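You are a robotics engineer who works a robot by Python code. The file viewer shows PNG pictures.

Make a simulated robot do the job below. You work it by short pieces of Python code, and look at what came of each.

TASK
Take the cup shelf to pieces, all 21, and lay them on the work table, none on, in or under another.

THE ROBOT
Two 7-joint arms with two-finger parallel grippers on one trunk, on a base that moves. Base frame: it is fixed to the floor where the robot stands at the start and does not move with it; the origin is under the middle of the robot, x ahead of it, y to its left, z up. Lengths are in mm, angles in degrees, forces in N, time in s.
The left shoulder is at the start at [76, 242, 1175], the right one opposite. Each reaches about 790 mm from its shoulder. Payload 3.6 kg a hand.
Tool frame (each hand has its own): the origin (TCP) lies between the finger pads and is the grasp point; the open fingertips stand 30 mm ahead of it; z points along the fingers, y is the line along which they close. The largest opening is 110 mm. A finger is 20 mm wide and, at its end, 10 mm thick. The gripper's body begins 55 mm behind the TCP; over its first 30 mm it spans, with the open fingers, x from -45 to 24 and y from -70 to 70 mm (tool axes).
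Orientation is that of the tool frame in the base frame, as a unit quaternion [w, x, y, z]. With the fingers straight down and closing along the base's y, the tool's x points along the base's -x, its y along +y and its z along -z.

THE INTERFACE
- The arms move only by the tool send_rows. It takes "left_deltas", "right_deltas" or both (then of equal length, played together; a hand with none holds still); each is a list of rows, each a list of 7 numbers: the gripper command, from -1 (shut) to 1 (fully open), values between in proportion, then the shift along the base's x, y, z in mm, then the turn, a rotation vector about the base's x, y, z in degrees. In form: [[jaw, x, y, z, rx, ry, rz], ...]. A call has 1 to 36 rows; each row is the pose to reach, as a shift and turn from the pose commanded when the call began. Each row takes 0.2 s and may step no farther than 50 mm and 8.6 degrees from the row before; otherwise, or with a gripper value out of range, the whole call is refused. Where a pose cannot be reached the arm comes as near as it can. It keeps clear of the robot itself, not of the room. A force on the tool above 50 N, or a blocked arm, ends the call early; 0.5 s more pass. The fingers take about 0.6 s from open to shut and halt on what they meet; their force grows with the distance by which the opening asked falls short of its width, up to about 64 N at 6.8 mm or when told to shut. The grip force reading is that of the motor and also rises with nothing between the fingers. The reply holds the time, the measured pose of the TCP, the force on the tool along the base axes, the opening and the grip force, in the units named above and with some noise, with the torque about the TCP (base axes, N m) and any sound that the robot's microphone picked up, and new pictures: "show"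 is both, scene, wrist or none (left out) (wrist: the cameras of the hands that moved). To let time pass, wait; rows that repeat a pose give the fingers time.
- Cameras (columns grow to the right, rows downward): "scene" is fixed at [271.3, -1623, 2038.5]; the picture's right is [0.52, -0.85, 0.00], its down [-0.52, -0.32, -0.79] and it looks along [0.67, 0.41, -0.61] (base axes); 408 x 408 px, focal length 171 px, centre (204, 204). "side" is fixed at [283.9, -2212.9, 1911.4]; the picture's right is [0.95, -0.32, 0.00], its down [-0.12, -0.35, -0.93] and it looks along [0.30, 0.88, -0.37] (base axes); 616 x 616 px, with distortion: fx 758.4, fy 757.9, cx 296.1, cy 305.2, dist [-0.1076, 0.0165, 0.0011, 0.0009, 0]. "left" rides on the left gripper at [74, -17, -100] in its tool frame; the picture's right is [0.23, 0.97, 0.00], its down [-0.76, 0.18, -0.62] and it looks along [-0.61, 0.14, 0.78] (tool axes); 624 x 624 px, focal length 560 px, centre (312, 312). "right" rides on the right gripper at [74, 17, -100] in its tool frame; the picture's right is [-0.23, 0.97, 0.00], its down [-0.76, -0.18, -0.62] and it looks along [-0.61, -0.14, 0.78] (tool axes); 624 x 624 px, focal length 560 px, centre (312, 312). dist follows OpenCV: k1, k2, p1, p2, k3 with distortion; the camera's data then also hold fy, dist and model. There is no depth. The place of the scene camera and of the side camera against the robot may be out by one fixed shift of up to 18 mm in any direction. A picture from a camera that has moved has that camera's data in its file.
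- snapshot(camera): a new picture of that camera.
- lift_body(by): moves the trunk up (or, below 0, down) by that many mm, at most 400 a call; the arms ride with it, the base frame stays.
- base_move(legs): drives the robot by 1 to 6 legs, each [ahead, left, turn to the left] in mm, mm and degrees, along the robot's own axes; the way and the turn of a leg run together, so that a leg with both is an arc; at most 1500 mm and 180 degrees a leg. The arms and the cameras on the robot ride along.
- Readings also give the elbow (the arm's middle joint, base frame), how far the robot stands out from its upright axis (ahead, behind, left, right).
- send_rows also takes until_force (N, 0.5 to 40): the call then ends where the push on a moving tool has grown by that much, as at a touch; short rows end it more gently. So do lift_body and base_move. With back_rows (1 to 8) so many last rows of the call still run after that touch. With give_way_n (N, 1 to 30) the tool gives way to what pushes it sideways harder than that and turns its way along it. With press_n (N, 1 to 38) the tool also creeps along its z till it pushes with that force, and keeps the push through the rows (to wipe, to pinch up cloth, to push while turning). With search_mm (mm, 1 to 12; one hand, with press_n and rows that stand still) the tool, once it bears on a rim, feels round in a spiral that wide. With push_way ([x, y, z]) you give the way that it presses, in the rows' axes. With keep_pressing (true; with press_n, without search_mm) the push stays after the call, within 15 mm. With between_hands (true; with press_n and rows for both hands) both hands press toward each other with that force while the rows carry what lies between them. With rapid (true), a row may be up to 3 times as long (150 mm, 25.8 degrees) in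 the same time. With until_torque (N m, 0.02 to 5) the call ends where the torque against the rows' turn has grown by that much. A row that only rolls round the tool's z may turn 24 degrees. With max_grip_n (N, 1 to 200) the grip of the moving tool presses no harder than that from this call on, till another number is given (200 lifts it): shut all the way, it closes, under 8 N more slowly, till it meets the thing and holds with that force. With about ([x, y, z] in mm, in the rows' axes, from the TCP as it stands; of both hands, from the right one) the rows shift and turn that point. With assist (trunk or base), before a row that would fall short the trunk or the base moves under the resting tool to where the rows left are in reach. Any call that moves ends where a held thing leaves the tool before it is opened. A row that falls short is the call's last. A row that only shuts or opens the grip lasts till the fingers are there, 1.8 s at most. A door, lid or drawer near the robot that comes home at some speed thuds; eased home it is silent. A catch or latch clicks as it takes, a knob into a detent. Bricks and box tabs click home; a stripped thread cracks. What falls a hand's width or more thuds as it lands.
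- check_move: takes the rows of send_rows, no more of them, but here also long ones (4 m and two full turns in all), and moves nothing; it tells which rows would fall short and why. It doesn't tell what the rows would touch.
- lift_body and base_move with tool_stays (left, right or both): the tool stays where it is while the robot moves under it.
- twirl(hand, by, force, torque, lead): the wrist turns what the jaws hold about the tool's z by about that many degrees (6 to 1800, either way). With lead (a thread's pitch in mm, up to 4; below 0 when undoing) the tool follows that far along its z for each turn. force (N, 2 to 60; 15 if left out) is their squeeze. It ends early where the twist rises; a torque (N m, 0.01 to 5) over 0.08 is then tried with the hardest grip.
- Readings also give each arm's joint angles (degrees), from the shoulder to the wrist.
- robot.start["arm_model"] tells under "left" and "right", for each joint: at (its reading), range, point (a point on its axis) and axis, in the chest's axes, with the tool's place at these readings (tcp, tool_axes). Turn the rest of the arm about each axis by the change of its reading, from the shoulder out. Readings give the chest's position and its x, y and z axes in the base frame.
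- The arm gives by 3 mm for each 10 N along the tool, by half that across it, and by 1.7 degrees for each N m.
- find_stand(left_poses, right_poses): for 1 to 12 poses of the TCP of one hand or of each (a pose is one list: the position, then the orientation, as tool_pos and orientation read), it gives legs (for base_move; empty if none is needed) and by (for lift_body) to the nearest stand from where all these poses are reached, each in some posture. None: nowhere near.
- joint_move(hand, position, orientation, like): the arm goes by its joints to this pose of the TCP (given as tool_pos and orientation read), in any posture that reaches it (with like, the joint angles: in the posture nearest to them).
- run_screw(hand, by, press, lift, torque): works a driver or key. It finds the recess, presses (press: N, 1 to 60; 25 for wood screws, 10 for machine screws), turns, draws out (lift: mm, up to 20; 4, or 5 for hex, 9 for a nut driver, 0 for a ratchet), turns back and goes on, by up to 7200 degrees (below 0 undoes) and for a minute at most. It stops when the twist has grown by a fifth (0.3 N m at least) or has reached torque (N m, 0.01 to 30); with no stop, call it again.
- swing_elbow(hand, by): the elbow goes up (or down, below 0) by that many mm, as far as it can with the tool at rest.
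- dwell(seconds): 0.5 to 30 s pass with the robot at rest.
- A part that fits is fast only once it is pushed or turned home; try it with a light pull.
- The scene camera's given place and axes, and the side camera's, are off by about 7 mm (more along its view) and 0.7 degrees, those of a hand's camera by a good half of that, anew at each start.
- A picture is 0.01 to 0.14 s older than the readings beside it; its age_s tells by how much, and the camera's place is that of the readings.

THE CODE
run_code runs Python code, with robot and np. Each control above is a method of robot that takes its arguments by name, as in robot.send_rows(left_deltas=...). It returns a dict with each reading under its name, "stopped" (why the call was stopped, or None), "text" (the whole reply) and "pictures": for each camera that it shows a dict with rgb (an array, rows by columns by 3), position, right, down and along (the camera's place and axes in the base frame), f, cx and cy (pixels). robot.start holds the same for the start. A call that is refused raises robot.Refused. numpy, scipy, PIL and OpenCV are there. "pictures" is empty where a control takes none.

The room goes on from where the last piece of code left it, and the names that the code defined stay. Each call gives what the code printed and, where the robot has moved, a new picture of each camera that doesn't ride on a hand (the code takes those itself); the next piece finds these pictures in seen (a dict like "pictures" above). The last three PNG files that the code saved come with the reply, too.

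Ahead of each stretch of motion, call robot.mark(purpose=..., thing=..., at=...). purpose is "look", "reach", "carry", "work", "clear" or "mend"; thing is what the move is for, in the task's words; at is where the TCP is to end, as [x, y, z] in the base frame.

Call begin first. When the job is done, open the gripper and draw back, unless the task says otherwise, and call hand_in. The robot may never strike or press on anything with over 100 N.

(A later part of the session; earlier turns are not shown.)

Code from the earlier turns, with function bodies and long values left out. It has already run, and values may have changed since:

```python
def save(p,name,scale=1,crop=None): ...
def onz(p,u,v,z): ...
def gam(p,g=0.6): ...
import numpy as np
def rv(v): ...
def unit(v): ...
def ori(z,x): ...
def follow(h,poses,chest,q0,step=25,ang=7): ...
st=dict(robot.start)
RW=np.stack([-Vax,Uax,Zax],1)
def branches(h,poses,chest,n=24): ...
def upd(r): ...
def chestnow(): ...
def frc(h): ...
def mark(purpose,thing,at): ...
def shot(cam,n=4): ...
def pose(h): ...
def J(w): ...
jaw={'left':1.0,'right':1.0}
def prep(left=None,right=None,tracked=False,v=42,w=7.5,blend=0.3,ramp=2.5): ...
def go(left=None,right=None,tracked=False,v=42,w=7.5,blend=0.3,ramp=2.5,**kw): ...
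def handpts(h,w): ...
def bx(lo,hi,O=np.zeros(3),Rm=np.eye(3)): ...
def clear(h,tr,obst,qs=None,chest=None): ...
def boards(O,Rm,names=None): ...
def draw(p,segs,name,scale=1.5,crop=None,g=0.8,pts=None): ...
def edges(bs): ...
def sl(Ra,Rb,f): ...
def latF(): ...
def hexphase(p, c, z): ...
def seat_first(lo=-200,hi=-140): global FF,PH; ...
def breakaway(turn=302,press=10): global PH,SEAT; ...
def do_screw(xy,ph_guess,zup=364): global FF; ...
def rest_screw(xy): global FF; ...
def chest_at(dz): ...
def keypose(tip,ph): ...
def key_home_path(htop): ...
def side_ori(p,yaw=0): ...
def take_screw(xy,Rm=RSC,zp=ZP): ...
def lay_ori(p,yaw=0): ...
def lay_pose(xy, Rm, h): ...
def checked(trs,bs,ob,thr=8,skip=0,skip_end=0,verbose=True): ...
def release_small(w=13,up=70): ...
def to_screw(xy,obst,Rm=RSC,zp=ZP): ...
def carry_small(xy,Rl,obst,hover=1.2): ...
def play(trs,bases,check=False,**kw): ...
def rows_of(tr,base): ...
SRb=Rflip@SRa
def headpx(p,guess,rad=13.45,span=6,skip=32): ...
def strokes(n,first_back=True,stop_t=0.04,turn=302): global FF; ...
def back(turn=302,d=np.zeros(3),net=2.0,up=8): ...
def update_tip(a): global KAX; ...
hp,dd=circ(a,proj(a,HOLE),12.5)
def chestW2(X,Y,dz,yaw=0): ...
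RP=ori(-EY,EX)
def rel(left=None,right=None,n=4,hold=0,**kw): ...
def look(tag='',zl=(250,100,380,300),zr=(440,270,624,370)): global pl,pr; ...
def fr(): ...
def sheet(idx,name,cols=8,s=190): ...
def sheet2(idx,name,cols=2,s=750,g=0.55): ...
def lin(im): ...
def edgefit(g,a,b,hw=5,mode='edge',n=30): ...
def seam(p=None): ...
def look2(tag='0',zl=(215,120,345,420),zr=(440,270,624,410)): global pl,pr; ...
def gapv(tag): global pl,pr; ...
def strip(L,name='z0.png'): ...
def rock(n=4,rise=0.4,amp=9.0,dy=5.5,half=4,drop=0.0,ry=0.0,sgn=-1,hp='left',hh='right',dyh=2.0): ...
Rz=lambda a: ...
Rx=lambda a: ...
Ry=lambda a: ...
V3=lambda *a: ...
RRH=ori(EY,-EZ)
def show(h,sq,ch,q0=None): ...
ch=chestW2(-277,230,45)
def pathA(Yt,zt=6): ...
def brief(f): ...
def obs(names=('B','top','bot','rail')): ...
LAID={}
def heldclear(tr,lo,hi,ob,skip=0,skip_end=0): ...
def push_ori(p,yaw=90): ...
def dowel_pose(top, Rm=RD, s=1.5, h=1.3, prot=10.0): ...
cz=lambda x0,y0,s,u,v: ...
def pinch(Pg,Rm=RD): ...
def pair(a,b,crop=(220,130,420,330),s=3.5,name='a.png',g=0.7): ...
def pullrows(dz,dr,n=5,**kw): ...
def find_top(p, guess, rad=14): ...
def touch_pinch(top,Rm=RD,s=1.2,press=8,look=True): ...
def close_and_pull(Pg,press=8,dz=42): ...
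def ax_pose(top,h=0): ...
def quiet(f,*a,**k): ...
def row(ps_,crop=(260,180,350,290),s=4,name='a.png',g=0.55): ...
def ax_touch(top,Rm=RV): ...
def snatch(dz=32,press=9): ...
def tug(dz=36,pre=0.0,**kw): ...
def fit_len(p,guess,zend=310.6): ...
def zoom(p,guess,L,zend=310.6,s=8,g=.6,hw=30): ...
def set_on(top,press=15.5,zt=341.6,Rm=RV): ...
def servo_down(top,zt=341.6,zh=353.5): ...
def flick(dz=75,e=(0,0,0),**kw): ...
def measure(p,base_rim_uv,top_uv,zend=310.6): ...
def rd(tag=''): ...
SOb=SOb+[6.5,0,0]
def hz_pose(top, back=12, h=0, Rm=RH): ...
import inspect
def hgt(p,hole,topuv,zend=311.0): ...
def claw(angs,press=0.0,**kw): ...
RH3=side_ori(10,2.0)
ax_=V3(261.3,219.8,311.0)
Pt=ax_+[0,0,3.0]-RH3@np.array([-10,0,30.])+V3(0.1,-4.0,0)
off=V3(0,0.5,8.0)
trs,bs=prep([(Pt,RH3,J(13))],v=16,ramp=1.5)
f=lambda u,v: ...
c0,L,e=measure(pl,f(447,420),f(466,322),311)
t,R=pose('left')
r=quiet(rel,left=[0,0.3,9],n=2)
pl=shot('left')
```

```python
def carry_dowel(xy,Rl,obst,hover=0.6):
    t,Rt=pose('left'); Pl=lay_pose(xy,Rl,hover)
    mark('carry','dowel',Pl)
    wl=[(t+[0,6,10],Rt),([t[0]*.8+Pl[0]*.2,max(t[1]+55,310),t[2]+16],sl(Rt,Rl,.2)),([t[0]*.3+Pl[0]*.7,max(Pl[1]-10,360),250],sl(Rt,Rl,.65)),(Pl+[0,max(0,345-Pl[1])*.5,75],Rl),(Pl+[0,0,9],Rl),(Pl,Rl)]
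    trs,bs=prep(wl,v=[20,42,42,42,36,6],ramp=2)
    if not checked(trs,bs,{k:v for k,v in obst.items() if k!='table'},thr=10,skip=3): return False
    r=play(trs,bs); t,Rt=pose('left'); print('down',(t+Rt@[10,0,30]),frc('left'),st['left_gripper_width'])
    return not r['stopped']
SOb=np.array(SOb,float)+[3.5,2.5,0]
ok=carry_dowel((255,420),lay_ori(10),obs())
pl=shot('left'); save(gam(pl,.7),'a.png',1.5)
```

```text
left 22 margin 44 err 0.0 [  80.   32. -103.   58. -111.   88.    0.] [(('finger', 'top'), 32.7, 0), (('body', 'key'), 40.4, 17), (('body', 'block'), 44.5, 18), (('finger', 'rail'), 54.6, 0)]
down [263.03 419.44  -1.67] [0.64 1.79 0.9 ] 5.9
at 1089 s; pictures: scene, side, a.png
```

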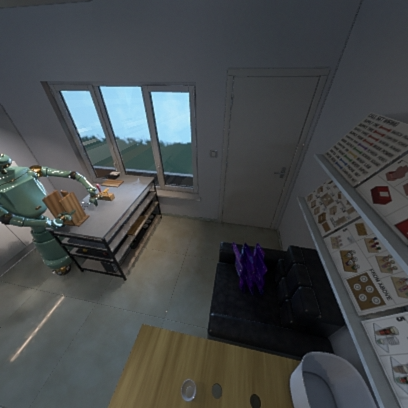

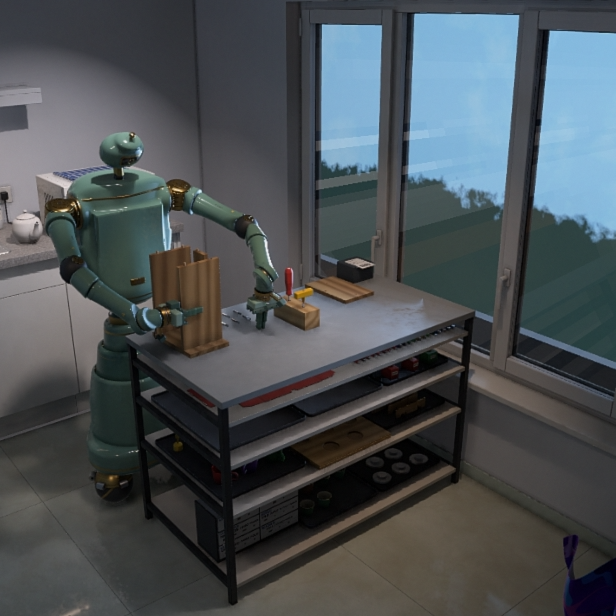

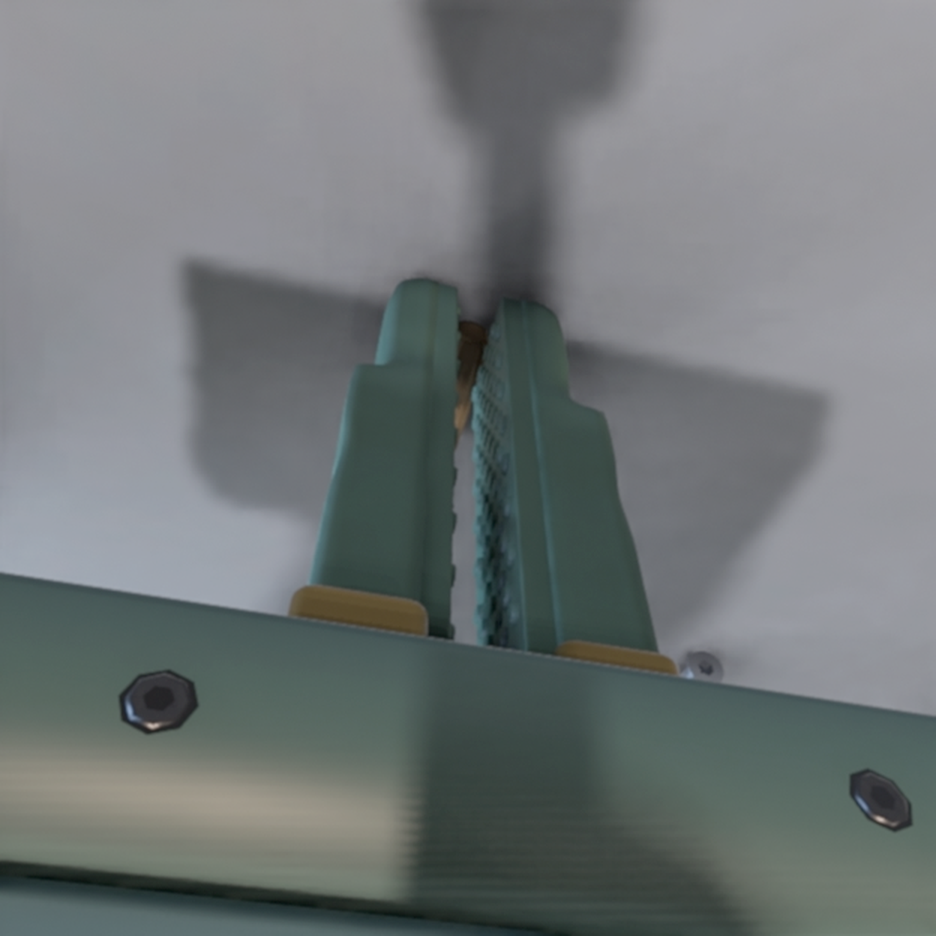

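```python
p=release_small(w=12,up=70); save(gam(p,.7),'a.png',1.5); fr()
```

```text
left [258.9 430.2 100.1] F [-0.5  0.7 -0.4] M [ 0.01 -0.    0.02] z [-0.17 -0.   -0.99] x [ 0.99  0.   -0.17] w 25.8
  right [268.3 134.  147.7] F [-2.6 -1.2 19.8] M [-0.03  0.02 -0.14] z [-0.04  1.   -0.06] x [ 0.   -0.06 -1.  ] w 15.9
at 1091 s; pictures: scene, side, a.png
```

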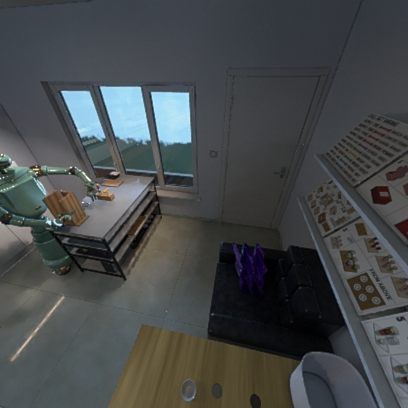

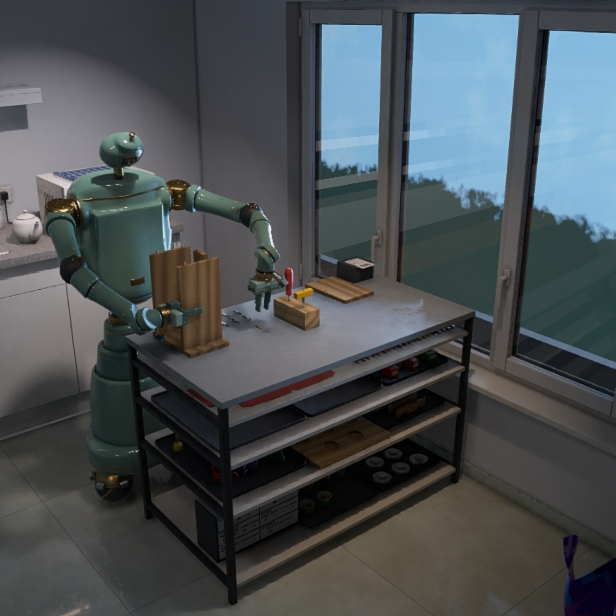

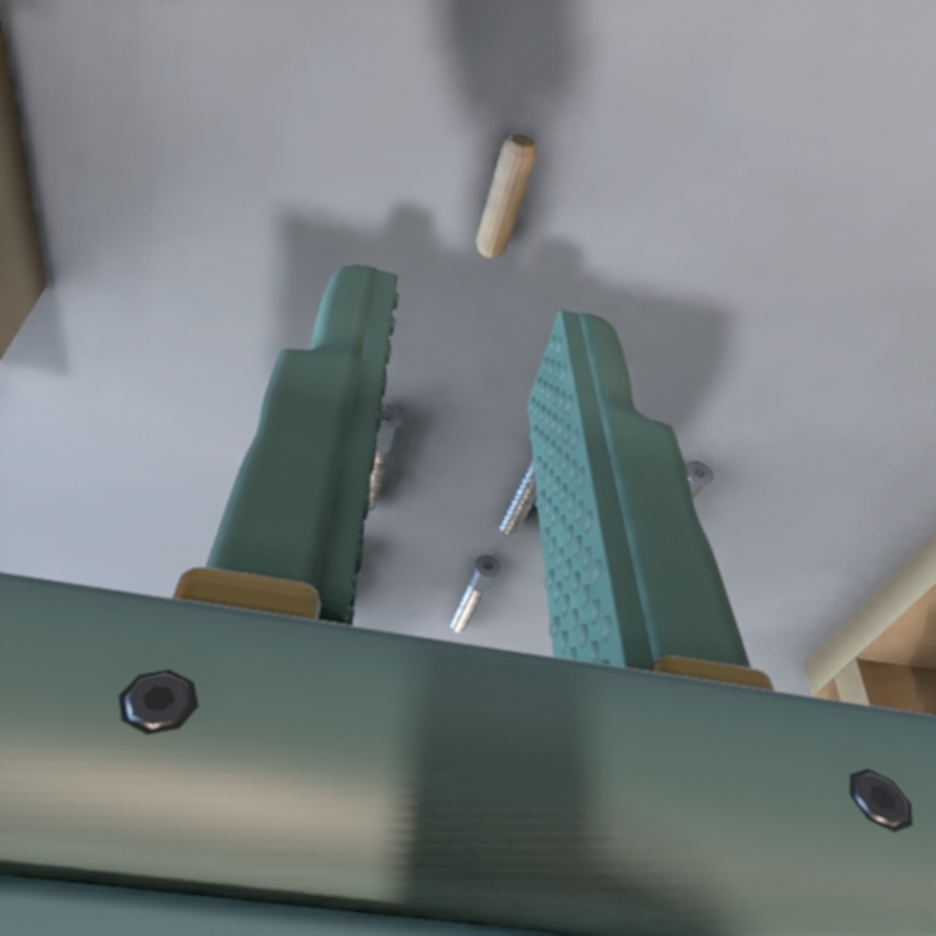

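```python
a=onz(p,*f(522,141),1.5); b=onz(p,*f(489,250),1.5); print(a,b,np.linalg.norm(a-b))
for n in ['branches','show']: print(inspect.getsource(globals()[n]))
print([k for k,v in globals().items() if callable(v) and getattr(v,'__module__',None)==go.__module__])
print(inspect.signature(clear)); print(chestnow()); print(st['left_joint angles'],st['right_joint angles'])
for k,v in obs().items(): print(k,v[0].round(1),v[2].round(1))
print(RRH,RP)
```

```text
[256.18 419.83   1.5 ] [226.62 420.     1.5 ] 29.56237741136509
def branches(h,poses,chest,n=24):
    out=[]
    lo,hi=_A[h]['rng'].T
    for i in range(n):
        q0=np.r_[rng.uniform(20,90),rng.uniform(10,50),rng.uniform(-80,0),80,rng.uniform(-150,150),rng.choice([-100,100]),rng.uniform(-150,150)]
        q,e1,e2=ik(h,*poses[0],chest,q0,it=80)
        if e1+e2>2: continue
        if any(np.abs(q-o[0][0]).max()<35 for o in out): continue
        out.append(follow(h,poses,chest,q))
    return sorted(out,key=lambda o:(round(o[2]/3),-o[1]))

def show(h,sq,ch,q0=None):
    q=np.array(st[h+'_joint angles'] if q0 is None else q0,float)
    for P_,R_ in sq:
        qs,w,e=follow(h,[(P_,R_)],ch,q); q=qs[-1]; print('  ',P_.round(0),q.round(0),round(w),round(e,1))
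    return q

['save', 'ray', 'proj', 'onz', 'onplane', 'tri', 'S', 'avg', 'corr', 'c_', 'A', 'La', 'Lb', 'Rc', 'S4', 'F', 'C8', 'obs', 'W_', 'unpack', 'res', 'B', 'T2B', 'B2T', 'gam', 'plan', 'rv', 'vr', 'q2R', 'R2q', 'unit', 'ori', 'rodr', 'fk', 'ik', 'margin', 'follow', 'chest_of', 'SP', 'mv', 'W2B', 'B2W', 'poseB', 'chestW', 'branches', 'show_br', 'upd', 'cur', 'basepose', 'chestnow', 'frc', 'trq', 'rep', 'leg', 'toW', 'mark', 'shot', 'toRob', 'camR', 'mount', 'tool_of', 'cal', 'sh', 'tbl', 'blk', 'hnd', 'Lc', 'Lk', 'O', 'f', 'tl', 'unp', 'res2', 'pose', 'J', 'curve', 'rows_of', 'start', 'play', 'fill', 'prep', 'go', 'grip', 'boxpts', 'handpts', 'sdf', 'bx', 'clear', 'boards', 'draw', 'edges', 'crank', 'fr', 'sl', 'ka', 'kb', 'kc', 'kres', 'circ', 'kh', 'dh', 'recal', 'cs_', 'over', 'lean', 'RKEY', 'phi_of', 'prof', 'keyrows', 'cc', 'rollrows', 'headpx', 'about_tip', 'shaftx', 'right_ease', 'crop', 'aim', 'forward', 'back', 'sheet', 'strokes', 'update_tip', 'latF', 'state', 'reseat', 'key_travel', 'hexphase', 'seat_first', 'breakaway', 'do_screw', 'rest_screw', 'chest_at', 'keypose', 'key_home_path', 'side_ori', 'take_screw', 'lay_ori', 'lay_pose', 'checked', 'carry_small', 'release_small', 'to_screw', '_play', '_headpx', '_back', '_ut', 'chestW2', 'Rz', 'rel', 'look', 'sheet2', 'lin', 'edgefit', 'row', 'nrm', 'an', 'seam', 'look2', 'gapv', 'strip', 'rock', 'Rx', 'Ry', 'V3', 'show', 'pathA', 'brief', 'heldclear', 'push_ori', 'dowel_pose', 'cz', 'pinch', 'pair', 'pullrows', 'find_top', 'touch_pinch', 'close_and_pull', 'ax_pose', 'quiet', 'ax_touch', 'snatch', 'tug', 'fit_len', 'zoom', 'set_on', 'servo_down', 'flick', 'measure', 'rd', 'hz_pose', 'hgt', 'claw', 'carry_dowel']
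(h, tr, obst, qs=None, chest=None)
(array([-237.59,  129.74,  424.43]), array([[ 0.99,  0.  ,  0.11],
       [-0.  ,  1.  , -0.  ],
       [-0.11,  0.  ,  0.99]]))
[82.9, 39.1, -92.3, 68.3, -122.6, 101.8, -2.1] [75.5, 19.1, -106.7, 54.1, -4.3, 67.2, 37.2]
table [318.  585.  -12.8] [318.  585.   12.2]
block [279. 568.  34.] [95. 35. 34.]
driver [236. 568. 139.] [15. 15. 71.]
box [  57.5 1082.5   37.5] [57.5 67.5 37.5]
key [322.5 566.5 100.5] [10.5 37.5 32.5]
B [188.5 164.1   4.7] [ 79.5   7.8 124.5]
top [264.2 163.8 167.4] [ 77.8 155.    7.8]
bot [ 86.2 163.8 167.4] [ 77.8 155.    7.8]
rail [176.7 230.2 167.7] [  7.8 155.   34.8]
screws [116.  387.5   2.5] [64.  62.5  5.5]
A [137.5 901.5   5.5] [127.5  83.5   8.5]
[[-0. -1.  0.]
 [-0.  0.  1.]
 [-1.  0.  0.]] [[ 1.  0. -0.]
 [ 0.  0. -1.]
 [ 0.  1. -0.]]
at 1091 s; pictures: none, as the robot has not moved
```

```python
hp=handpts(15) if len(inspect.signature(handpts).parameters) else handpts()
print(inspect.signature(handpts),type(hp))
if isinstance(hp,dict):
    for k,v in hp.items(): print(k,v.min(0),v.max(0))
def lvl(fwd,up,p):
    fwd=unit(np.array(fwd,float)); up=np.array(up,float); up=unit(up-fwd*(up@fwd)); c,s=np.cos(np.radians(p)),np.sin(np.radians(p))
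    return ori(fwd*c-up*s,up*c+fwd*s)
def claw_pose(base,fwd,up,p=1.0,L=44.,h=0.):
    Rm=lvl(fwd,up,p); return np.array(base)+unit(np.array(fwd,float))*L+np.array(up)*h-Rm@np.array([-10,0,30.]),Rm
def Rhold(psi,flip=False): 
    d=V3(np.cos(np.radians(psi)),np.sin(np.radians(psi)),0); return ori(d,[0,0,1 if flip else -1])
ch=chestnow(); qR=np.array(st['right_joint angles']); qL=np.array(st['left_joint angles'])
for psi in(0,25,50,70):
  for P in([220,20,200],[265,60,200]):
    P=V3(*P); Rm=Rhold(psi); d=Rm[:,2]
    seq=[(V3(266,110,200),RRH),(P,Rm)]+[(P,rv(d*a)@Rm) for a in(-60,-120,-179.5)]+[(V3(266,90,200),Ry(-179.5)@RRH)]
    qs,w,e=follow('right',seq,ch,qR)
    print('psi',psi,P,'R',round(w),round(e,1),qs[-1].round(0))
    for top in(125,175):
        base=P-d*18+[0,0,top]
        ps_=[claw_pose(base,d,[0,0,1],p) for p in(1,22)]
        br=branches('left',ps_,ch,n=14)
        print('    top',top,[(b[0][0].round(0).astype(int).tolist(),round(b[1]),round(b[2],1)) for b in br[:2]])
```

```text
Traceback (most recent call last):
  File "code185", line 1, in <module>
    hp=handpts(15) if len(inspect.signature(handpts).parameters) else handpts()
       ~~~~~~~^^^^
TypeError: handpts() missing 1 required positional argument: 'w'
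at 1091 s; pictures: none, as the robot has not moved
```

```python
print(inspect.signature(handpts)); hp=handpts('right',15)
if isinstance(hp,dict):
    for k,v in hp.items(): print(k,v.min(0),v.max(0))
else: print(type(hp),len(hp))
def lvl(fwd,up,p):
    fwd=unit(np.array(fwd,float)); up=np.array(up,float); up=unit(up-fwd*(up@fwd)); c,s=np.cos(np.radians(p)),np.sin(np.radians(p))
    return ori(fwd*c-up*s,up*c+fwd*s)
def claw_pose(base,fwd,up,p=1.0,L=44.,h=0.):
    Rm=lvl(fwd,up,p); return np.array(base)+unit(np.array(fwd,float))*L+np.array(up)*h-Rm@np.array([-10,0,30.]),Rm
def Rhold(psi,flip=False): 
    d=V3(np.cos(np.radians(psi)),np.sin(np.radians(psi)),0); return ori(d,[0,0,1 if flip else -1])
ch=chestnow(); qR=np.array(st['right_joint angles']); qL=np.array(st['left_joint angles'])
for psi in(0,25,50,70):
  for P in([220,20,200],[265,60,200]):
    P=V3(*P); Rm=Rhold(psi); d=Rm[:,2]
    seq=[(V3(266,110,200),RRH),(P,Rm)]+[(P,rv(d*a)@Rm) for a in(-60,-120,-179.5)]+[(V3(266,90,200),Ry(-179.5)@RRH)]
    qs,w,e=follow('right',seq,ch,qR)
    print('psi',psi,P,'R',round(w),round(e,1),qs[-1].round(0))
    for top in(125,175):
        base=P-d*18+[0,0,top]
        ps_=[claw_pose(base,d,[0,0,1],p) for p in(1,22)]
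        br=branches('left',ps_,ch,n=14)
        print('    top',top,[(b[0][0].round(0).astype(int).tolist(),round(b[1]),round(b[2],1)) for b in br[:2]])
```

```text
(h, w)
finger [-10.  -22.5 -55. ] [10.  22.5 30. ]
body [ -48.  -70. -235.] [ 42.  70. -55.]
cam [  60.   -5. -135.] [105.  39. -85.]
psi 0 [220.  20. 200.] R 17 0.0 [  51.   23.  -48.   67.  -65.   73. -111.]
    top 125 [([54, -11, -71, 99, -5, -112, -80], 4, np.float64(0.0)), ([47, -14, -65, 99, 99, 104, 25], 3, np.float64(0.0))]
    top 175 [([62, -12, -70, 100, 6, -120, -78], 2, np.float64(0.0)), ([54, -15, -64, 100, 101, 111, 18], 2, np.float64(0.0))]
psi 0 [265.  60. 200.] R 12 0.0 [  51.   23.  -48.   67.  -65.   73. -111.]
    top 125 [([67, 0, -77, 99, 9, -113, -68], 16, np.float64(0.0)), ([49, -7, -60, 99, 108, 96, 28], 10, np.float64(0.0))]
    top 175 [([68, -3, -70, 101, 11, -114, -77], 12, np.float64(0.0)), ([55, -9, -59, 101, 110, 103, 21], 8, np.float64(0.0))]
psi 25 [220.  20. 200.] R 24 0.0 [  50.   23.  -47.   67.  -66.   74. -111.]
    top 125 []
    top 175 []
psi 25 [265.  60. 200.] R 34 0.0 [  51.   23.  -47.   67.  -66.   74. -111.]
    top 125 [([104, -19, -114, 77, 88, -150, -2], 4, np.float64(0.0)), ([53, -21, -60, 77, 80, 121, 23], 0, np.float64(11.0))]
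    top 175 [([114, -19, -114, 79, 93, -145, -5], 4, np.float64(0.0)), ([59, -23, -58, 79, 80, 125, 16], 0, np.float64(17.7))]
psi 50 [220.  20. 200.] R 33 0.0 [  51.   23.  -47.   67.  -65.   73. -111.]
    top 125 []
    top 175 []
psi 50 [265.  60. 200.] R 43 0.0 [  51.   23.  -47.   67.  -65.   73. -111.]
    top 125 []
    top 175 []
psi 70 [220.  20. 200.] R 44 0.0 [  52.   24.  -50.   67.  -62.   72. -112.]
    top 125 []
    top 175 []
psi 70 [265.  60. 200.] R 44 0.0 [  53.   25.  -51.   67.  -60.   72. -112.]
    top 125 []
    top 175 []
at 1091 s; pictures: none, as the robot has not moved
```

```python
LAID['dowels']=bx([222,412,-3],[260,428,6])
def tip_pose(tip,Rm): return np.array(tip,float)-Rm@np.array([-10,0,30.])
ob=obs()
for yaw,tip in((0,(292,203,12.6)),(6,(296,203,12.6)),(0,(234,203,12.6))):
    Rm=side_ori(25,yaw); Pp=tip_pose(tip,Rm); t,R=pose('left')
    wl=[(t*.5+Pp*.5+[0,30,30],sl(R,Rm,.55),J(5)),(Pp+[0,50,28],Rm,-1),(Pp+[0,8,12],Rm,-1),(Pp+[0,0,3],Rm,-1)]
    trs,bs=prep(wl,v=[35,35,20,10],ramp=2)
    print(yaw,tip,checked(trs,bs,{k:v for k,v in ob.items() if k not in('B',)},thr=3))
```

```text
left 21 margin 28 err 0.0 [  60.   16.  -66.   30.  -71.   82. -131.] [(('finger', 'top'), 5.0, 17), (('finger', 'table'), 16.3, 20), (('body', 'table'), 17.8, 20), (('cam', 'top'), 22.8, 20)]
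0 (292, 203, 12.6) True
left 20 margin 40 err 0.0 [  56.   21.  -64.   42.  -69.   70. -120.] [(('finger', 'top'), 4.8, 19), (('finger', 'table'), 16.3, 19), (('body', 'table'), 17.8, 19), (('body', 'top'), 20.0, 19)]
6 (296, 203, 12.6) True
left 21 margin 44 err 0.0 [  50.   30.  -65.   61.  -71.   67. -115.] [(('finger', 'top'), 7.5, 17), (('finger', 'rail'), 7.5, 20), (('finger', 'table'), 16.3, 20), (('cam', 'top'), 17.1, 20)]
0 (234, 203, 12.6) True
at 1091 s; pictures: scene, side
```

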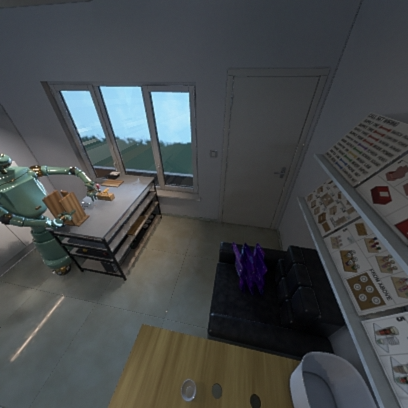

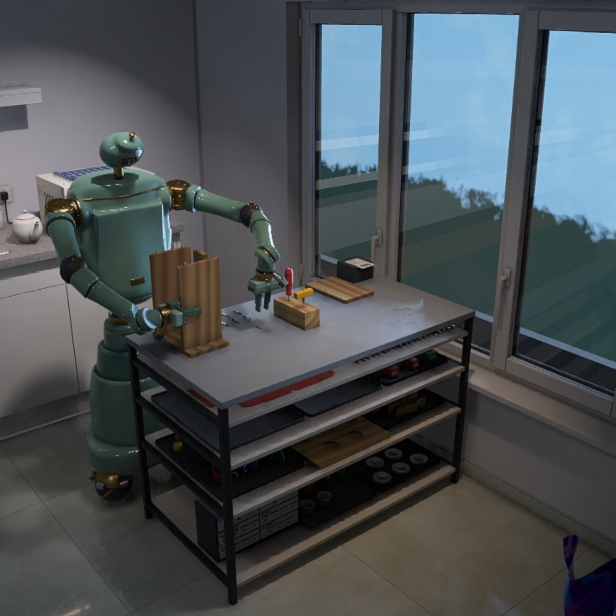

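```python
Rm=side_ori(25,1.5); Pp=tip_pose((262.0,203,12.6),Rm); t,R=pose('left')
mark('reach','side panel',Pp)
wl=[(t*.5+Pp*.5+[0,40,30],sl(R,Rm,.55),J(30)),(Pp+[-1.5,62,32],Rm,J(30))]
trs,bs=prep(wl,v=35,ramp=2)
if checked(trs,bs,ob,thr=8): play(trs,bs)
pl=shot('left'); draw(pl,edges({k:v for k,v in boards(SOb,SRb).items() if k in('B','top','rail','bot')}),'a.png'); fr()
```

```text
left 17 margin 44 err 0.0 [  55.   34.  -65.   57.  -69.   75. -120.] [(('finger', 'top'), 15.5, 16), (('body', 'driver'), 18.9, 11), (('arm', 'driver'), 21.4, 12), (('finger', 'rail'), 29.9, 16)]
Traceback (most recent call last):
  File "code188", line 6, in <module>
    pl=shot('left'); draw(pl,edges({k:v for k,v in boards(SOb,SRb).items() if k in('B','top','rail','bot')}),'a.png'); fr()
                             ~~~~~^^^^^^^^^^^^^^^^^^^^^^^^^^^^^^^^^^^^^^^^^^^^^^^^^^^^^^^^^^^^^^^^^^^^^^^^^^
  File "code16", line 25, in edges
    for c,Rm,hf in bs:
        ^^^^^^^
ValueError: not enough values to unpack (expected 3, got 1)
at 1095 s; pictures: scene, side
```

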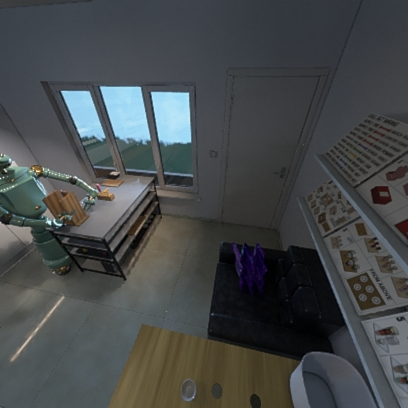

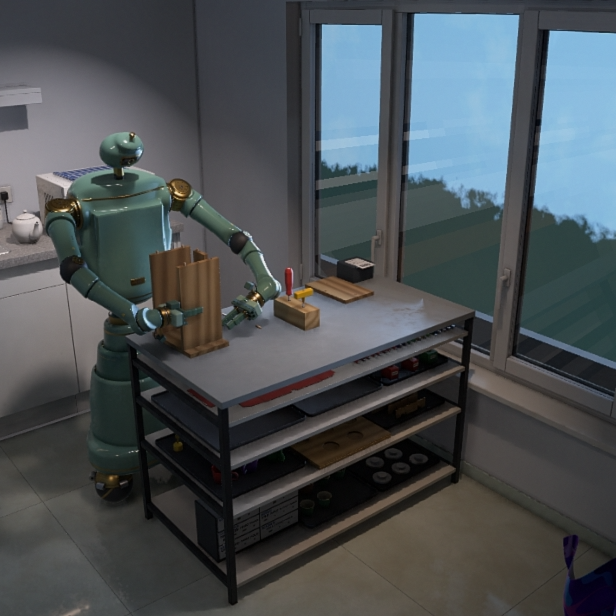

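```python
def ovl(p,names=('B','top','rail','bot'),name='a.png'):
    b=boards(SOb,SRb); draw(p,edges([b[k] for k in names]),name)
ovl(pl); save(gam(pl,.7),'b.png',1.5); fr(); print(SOb,SRb)
```

```text
left [262.5 288.4  66.4] F [ 0.3 -0.4  0.4] M [0.01 0.02 0.01] z [ 0.03 -0.91 -0.42] x [ 0.01 -0.42  0.91] w 30.1
  right [267.3 134.9 147.5] F [-1.3  0.9 19.2] M [-0.04 -0.02 -0.19] z [-0.04  1.   -0.06] x [-0.   -0.06 -1.  ] w 15.9
[64.   84.66 -3.42] [[ 0.  0.  1.]
 [ 1. -0.  0.]
 [ 0.  1. -0.]]
at 1095 s; pictures: a.png, b.png
```

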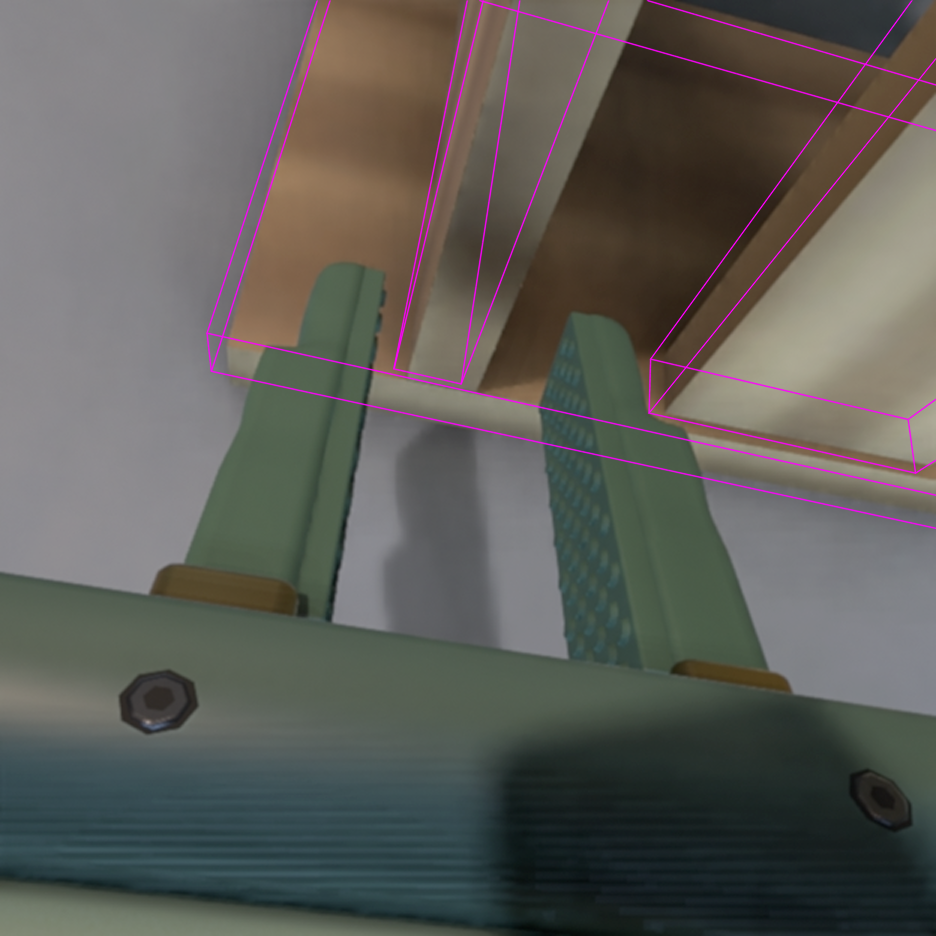

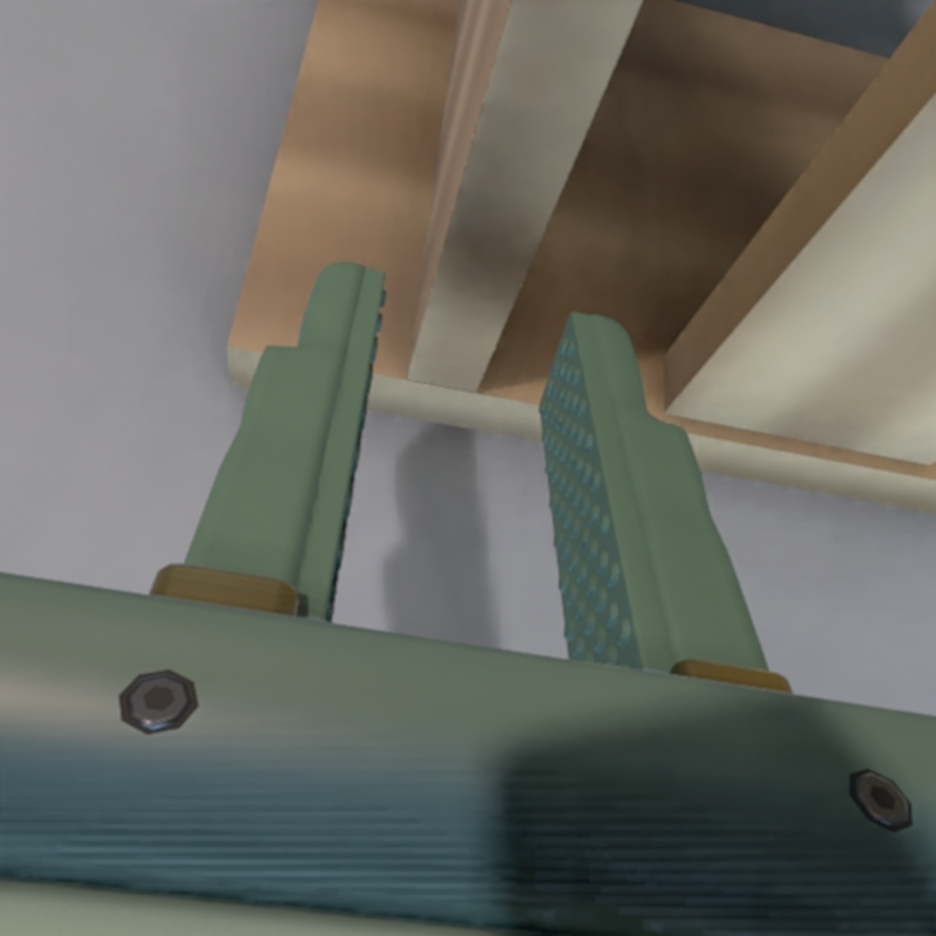

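```python
ft=(onz(pl,*f(408,379),12.6)+onz(pl,*f(479,391),12.6))/2; c1=onz(pl,*f(228,346),12.6); c2=onz(pl,*f(930,475),12.6); print(ft,c1,c2)
Rm=side_ori(25,2.3); Pp=tip_pose(ft+[1.8,-44,0],Rm)
mark('reach','side panel',Pp)
trs,bs=prep([(Pp+[-1,22,14],Rm,J(30)),(Pp+[0,0,3],Rm,J(30))],v=[24,12],ramp=1.5)
if checked(trs,bs,{k:v for k,v in ob.items() if k not in('B',)},thr=1):
    play(trs,bs); mark('work','side panel',Pp)
    r=quiet(rel,left=[0,0,-14],right=[0,0,8],n=4); fr()
```

```text
[260.38 243.33  12.6 ] [308.01 245.58  12.6 ] [137.94 238.13  12.6 ]
left 6 margin 48 err 0.0 [  52.   25.  -63.   53.  -72.   69. -117.] [(('finger', 'top'), 3.5, 4), (('cam', 'top'), 13.3, 5), (('finger', 'table'), 16.3, 5), (('body', 'table'), 17.8, 5)]
  left [266.7 222.4  34.3] F [-0.4 -0.1 24.8] M [-0.57  0.05 -0.05] z [ 0.04 -0.92 -0.4 ] x [ 0.01 -0.4   0.92] w 30.1
  right [266.9 134.9 147.2] F [ 3.3 -0.1 -0.4] M [ 0.63 -0.2   0.37] z [-0.04  1.   -0.06] x [ 0.   -0.06 -1.  ] w 15.9
at 1097 s; pictures: scene, side
```

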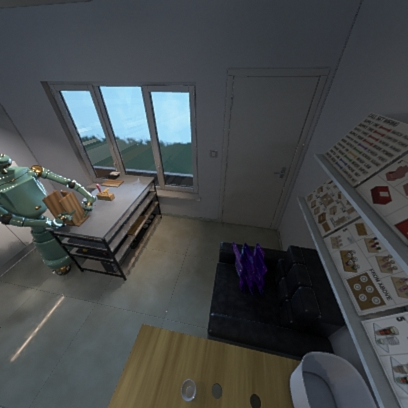

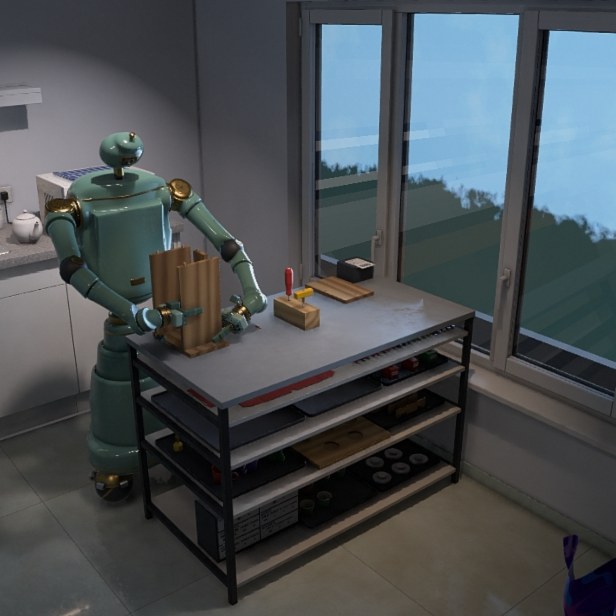

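```python
t,R=pose('right'); mark('work','shelf',t+[0,0,30]); print(t)
r=quiet(rel,left=[0,0,-4],right=[0,-2,12],n=4); fr()
pl=shot('left'); save(gam(pl,.7),'a.png',1.5)
```

```text
[266.42 135.72 147.46]
  left [266.8 221.9  33.8] F [ 0.9  0.  32.8] M [-0.86  0.07  0.  ] z [ 0.03 -0.92 -0.38] x [ 0.01 -0.38  0.92] w 30.1
  right [264.9 132.9 146.5] F [  1.6   6.2 -22.5] M [ 0.55 -0.22 -0.51] z [-0.02  1.   -0.07] x [ 0.   -0.07 -1.  ] w 15.9
at 1098 s; pictures: scene, side, a.png
```

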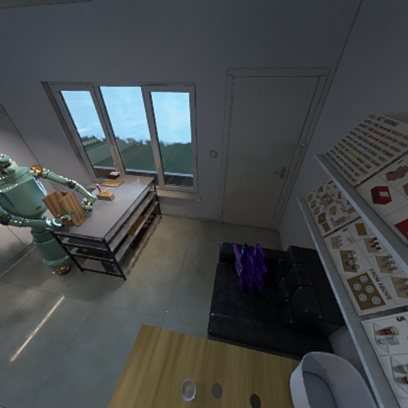

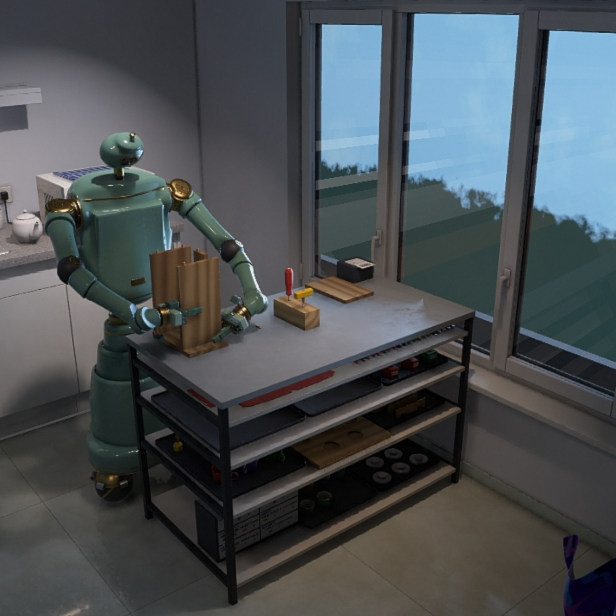

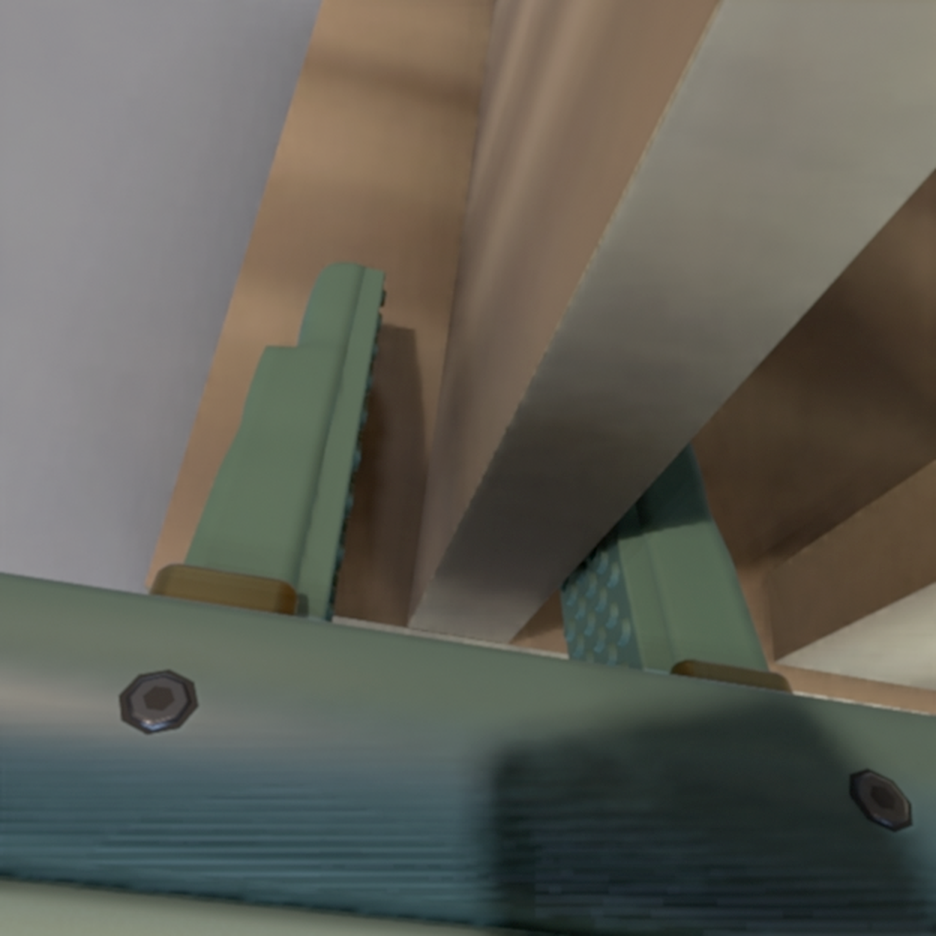

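```python
r=quiet(rel,left=[0,0,-2],right=[0,-1,7.5],n=3); fr()
pl=shot('left'); save(gam(pl,.7),'a.png',1.5)
```

```text
left [269.1 222.   35.8] F [-1.3  0.3 42.8] M [-1.03  0.12 -0.02] z [ 0.03 -0.93 -0.38] x [ 0.01 -0.38  0.93] w 30.1
  right [264.4 130.1 152.2] F [  1.1   4.4 -28.9] M [-0.3  -0.12 -0.16] z [-0.03  0.99 -0.1 ] x [ 0.  -0.1 -1. ] w 16.0
at 1100 s; pictures: scene, side, a.png
```

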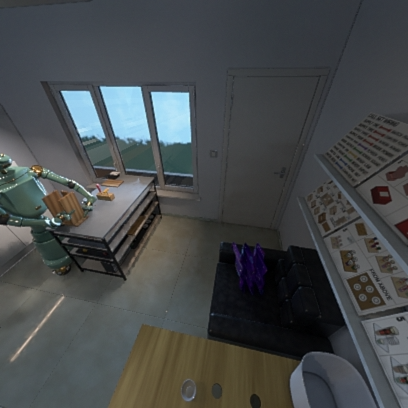

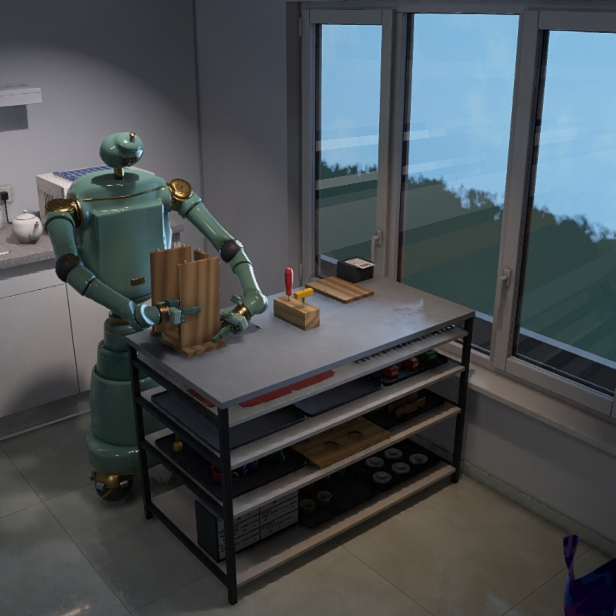

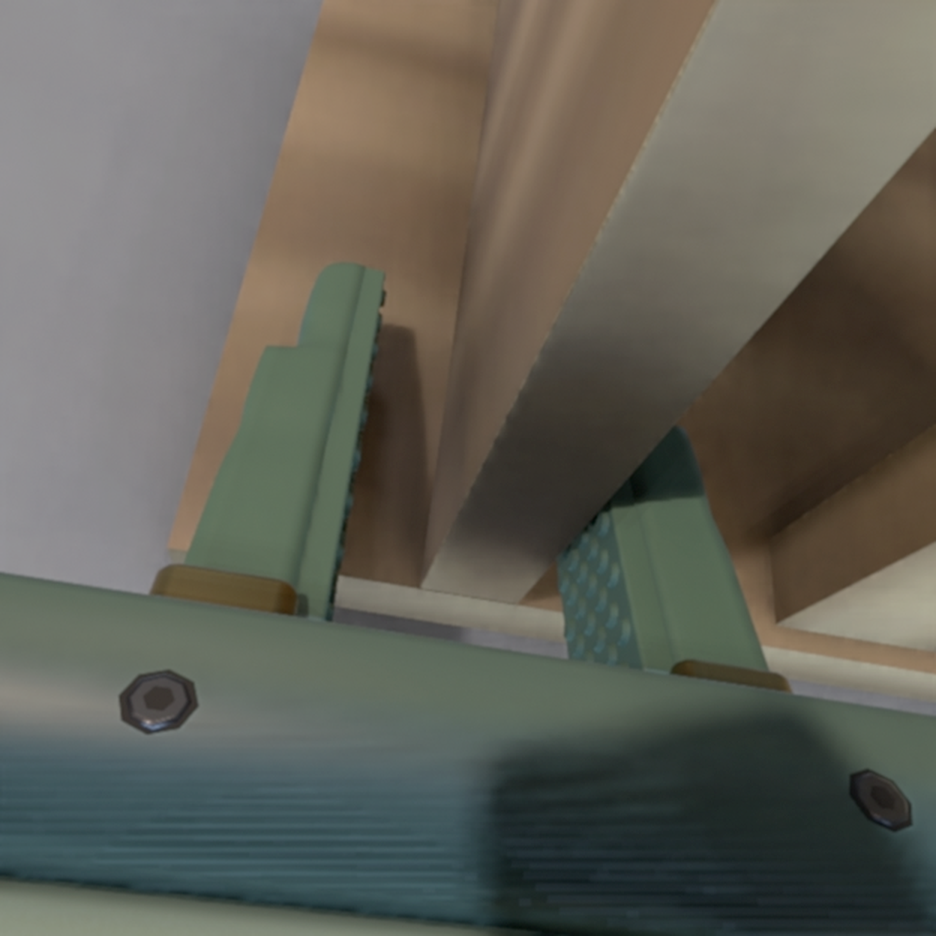

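```python
def rock2(n=3,amp=6.0,rise=0.0,dz0=0.0,dzl=0.0,y0=0.0,ampl=3.0,hp='right',hh='left',seq=(-0.7,-1,-0.3,0.5,0.0)):
    A=[];Bq=[]; m=len(seq)
    for i in range(n*m):
        c=seq[i%m]; u=min(1,(i+1)/2)
        d=np.array([0,amp*c+y0*u,dz0*u+rise*(i+1)/m]); e=np.array([0,-ampl*c,dzl*u])
        A.append([jaw[hp]]+list(map(float,RW@d))+[0,0,0]); Bq.append([jaw[hh]]+list(map(float,RW@e))+[0,0,0])
    r=upd(robot.send_rows(**{hp+'_deltas':A,hh+'_deltas':Bq}))
    if r['stopped']: print('STOP',r['stopped'])
    print([l for l in r['text'].split('\n') if 'sound' in l])
    return r
r=rock2(n=3,amp=7,dz0=-3.5,dzl=0.5,y0=2.0,seq=(-0.7,-1,0.3,0.8,0.0)); fr()
pl=shot('left'); save(gam(pl,.7),'a.png',1.5); pr=shot('right'); save(gam(pr,.7),'b.png',1.5)
```

```text
[]
  left [268.1 224.4  35.9] F [ 1.3  6.9 43.1] M [-0.92 -0.05 -0.04] z [ 0.03 -0.92 -0.38] x [ 0.01 -0.38  0.92] w 30.0
  right [264.  133.1 157.1] F [ -3.2  -0.1 -23.3] M [-0.42 -0.05 -0.02] z [-0.04  1.   -0.08] x [ 0.   -0.08 -1.  ] w 15.9
at 1103 s; pictures: scene, side, a.png, b.png
```

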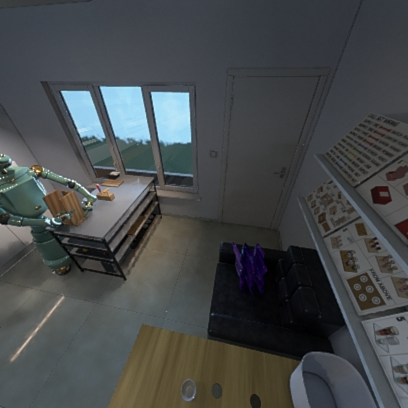

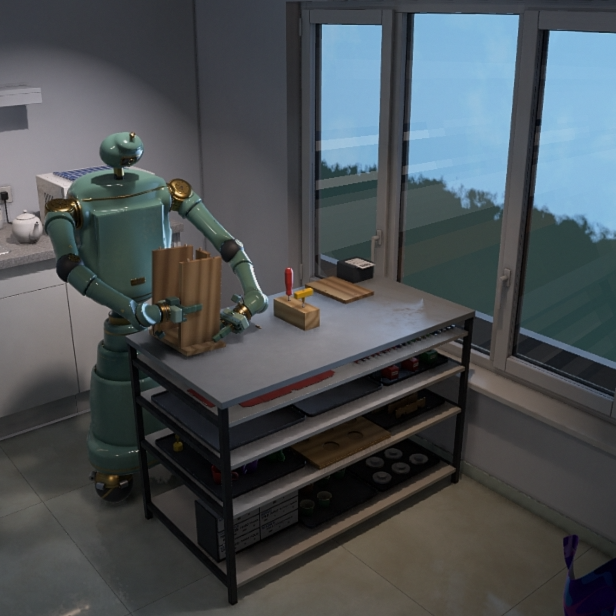

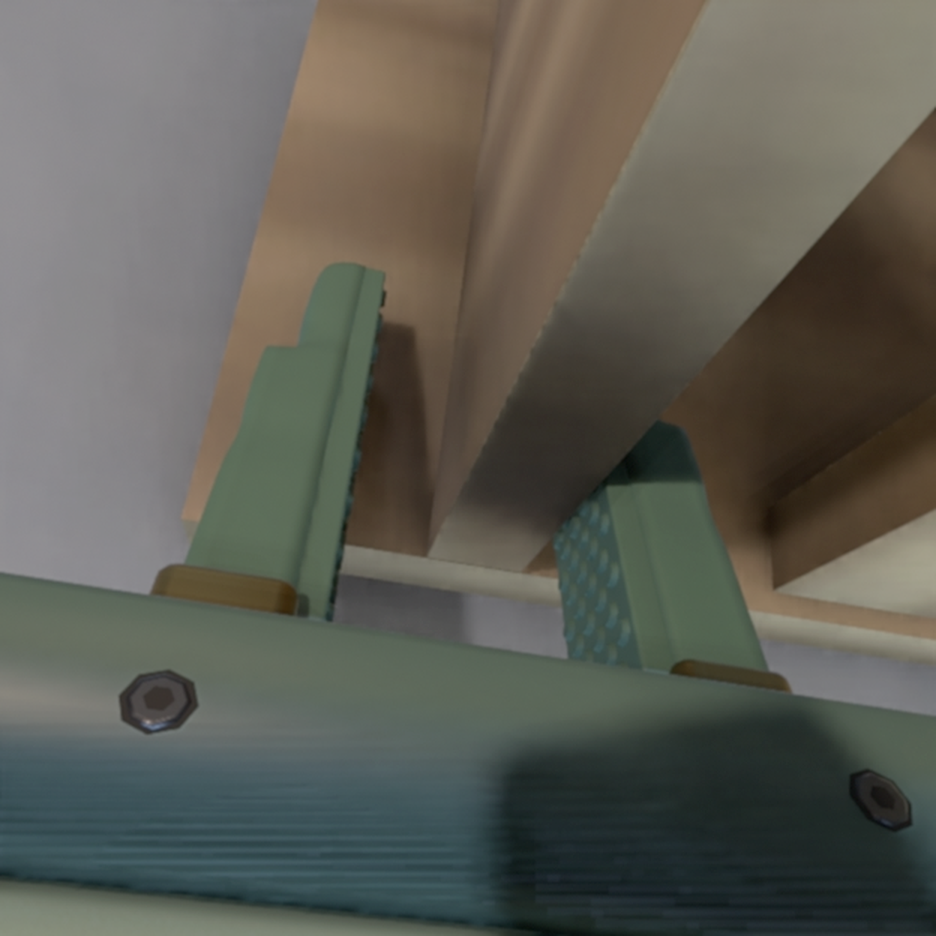

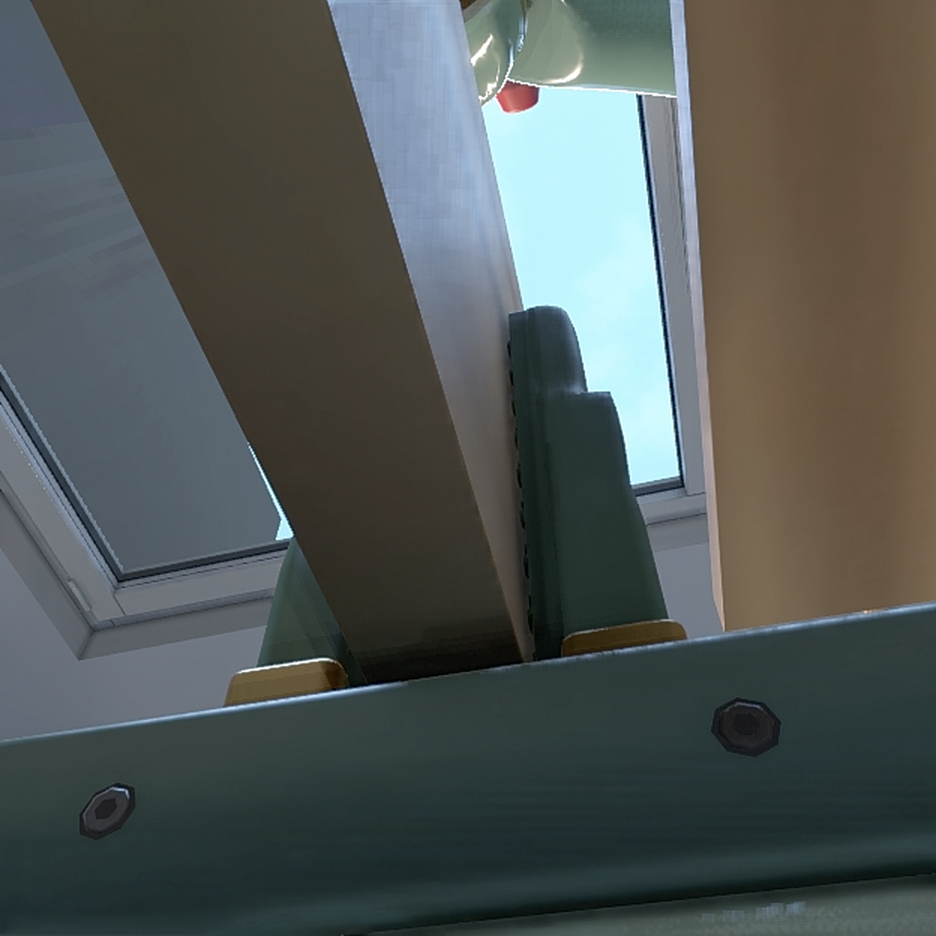

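```python
t,R=pose('right'); mark('mend','shelf',t+[0,0,-10])
r=quiet(rel,left=[0,0,6],right=[0,-2,-17.5],n=5); fr()
pl=shot('left'); save(gam(pl,.7),'a.png',1.5)
```

```text
left [264.9 223.6  35.5] F [ 0.6  5.1 26.3] M [-0.48 -0.07  0.01] z [ 0.04 -0.92 -0.4 ] x [ 0.01 -0.4   0.92] w 30.1
  right [265.7 126.6 154.6] F [ -4.6 -11.5   0.7] M [0.45 0.03 0.03] z [-0.04  1.   -0.04] x [-0.   -0.04 -1.  ] w 15.9
at 1105 s; pictures: scene, side, a.png
```

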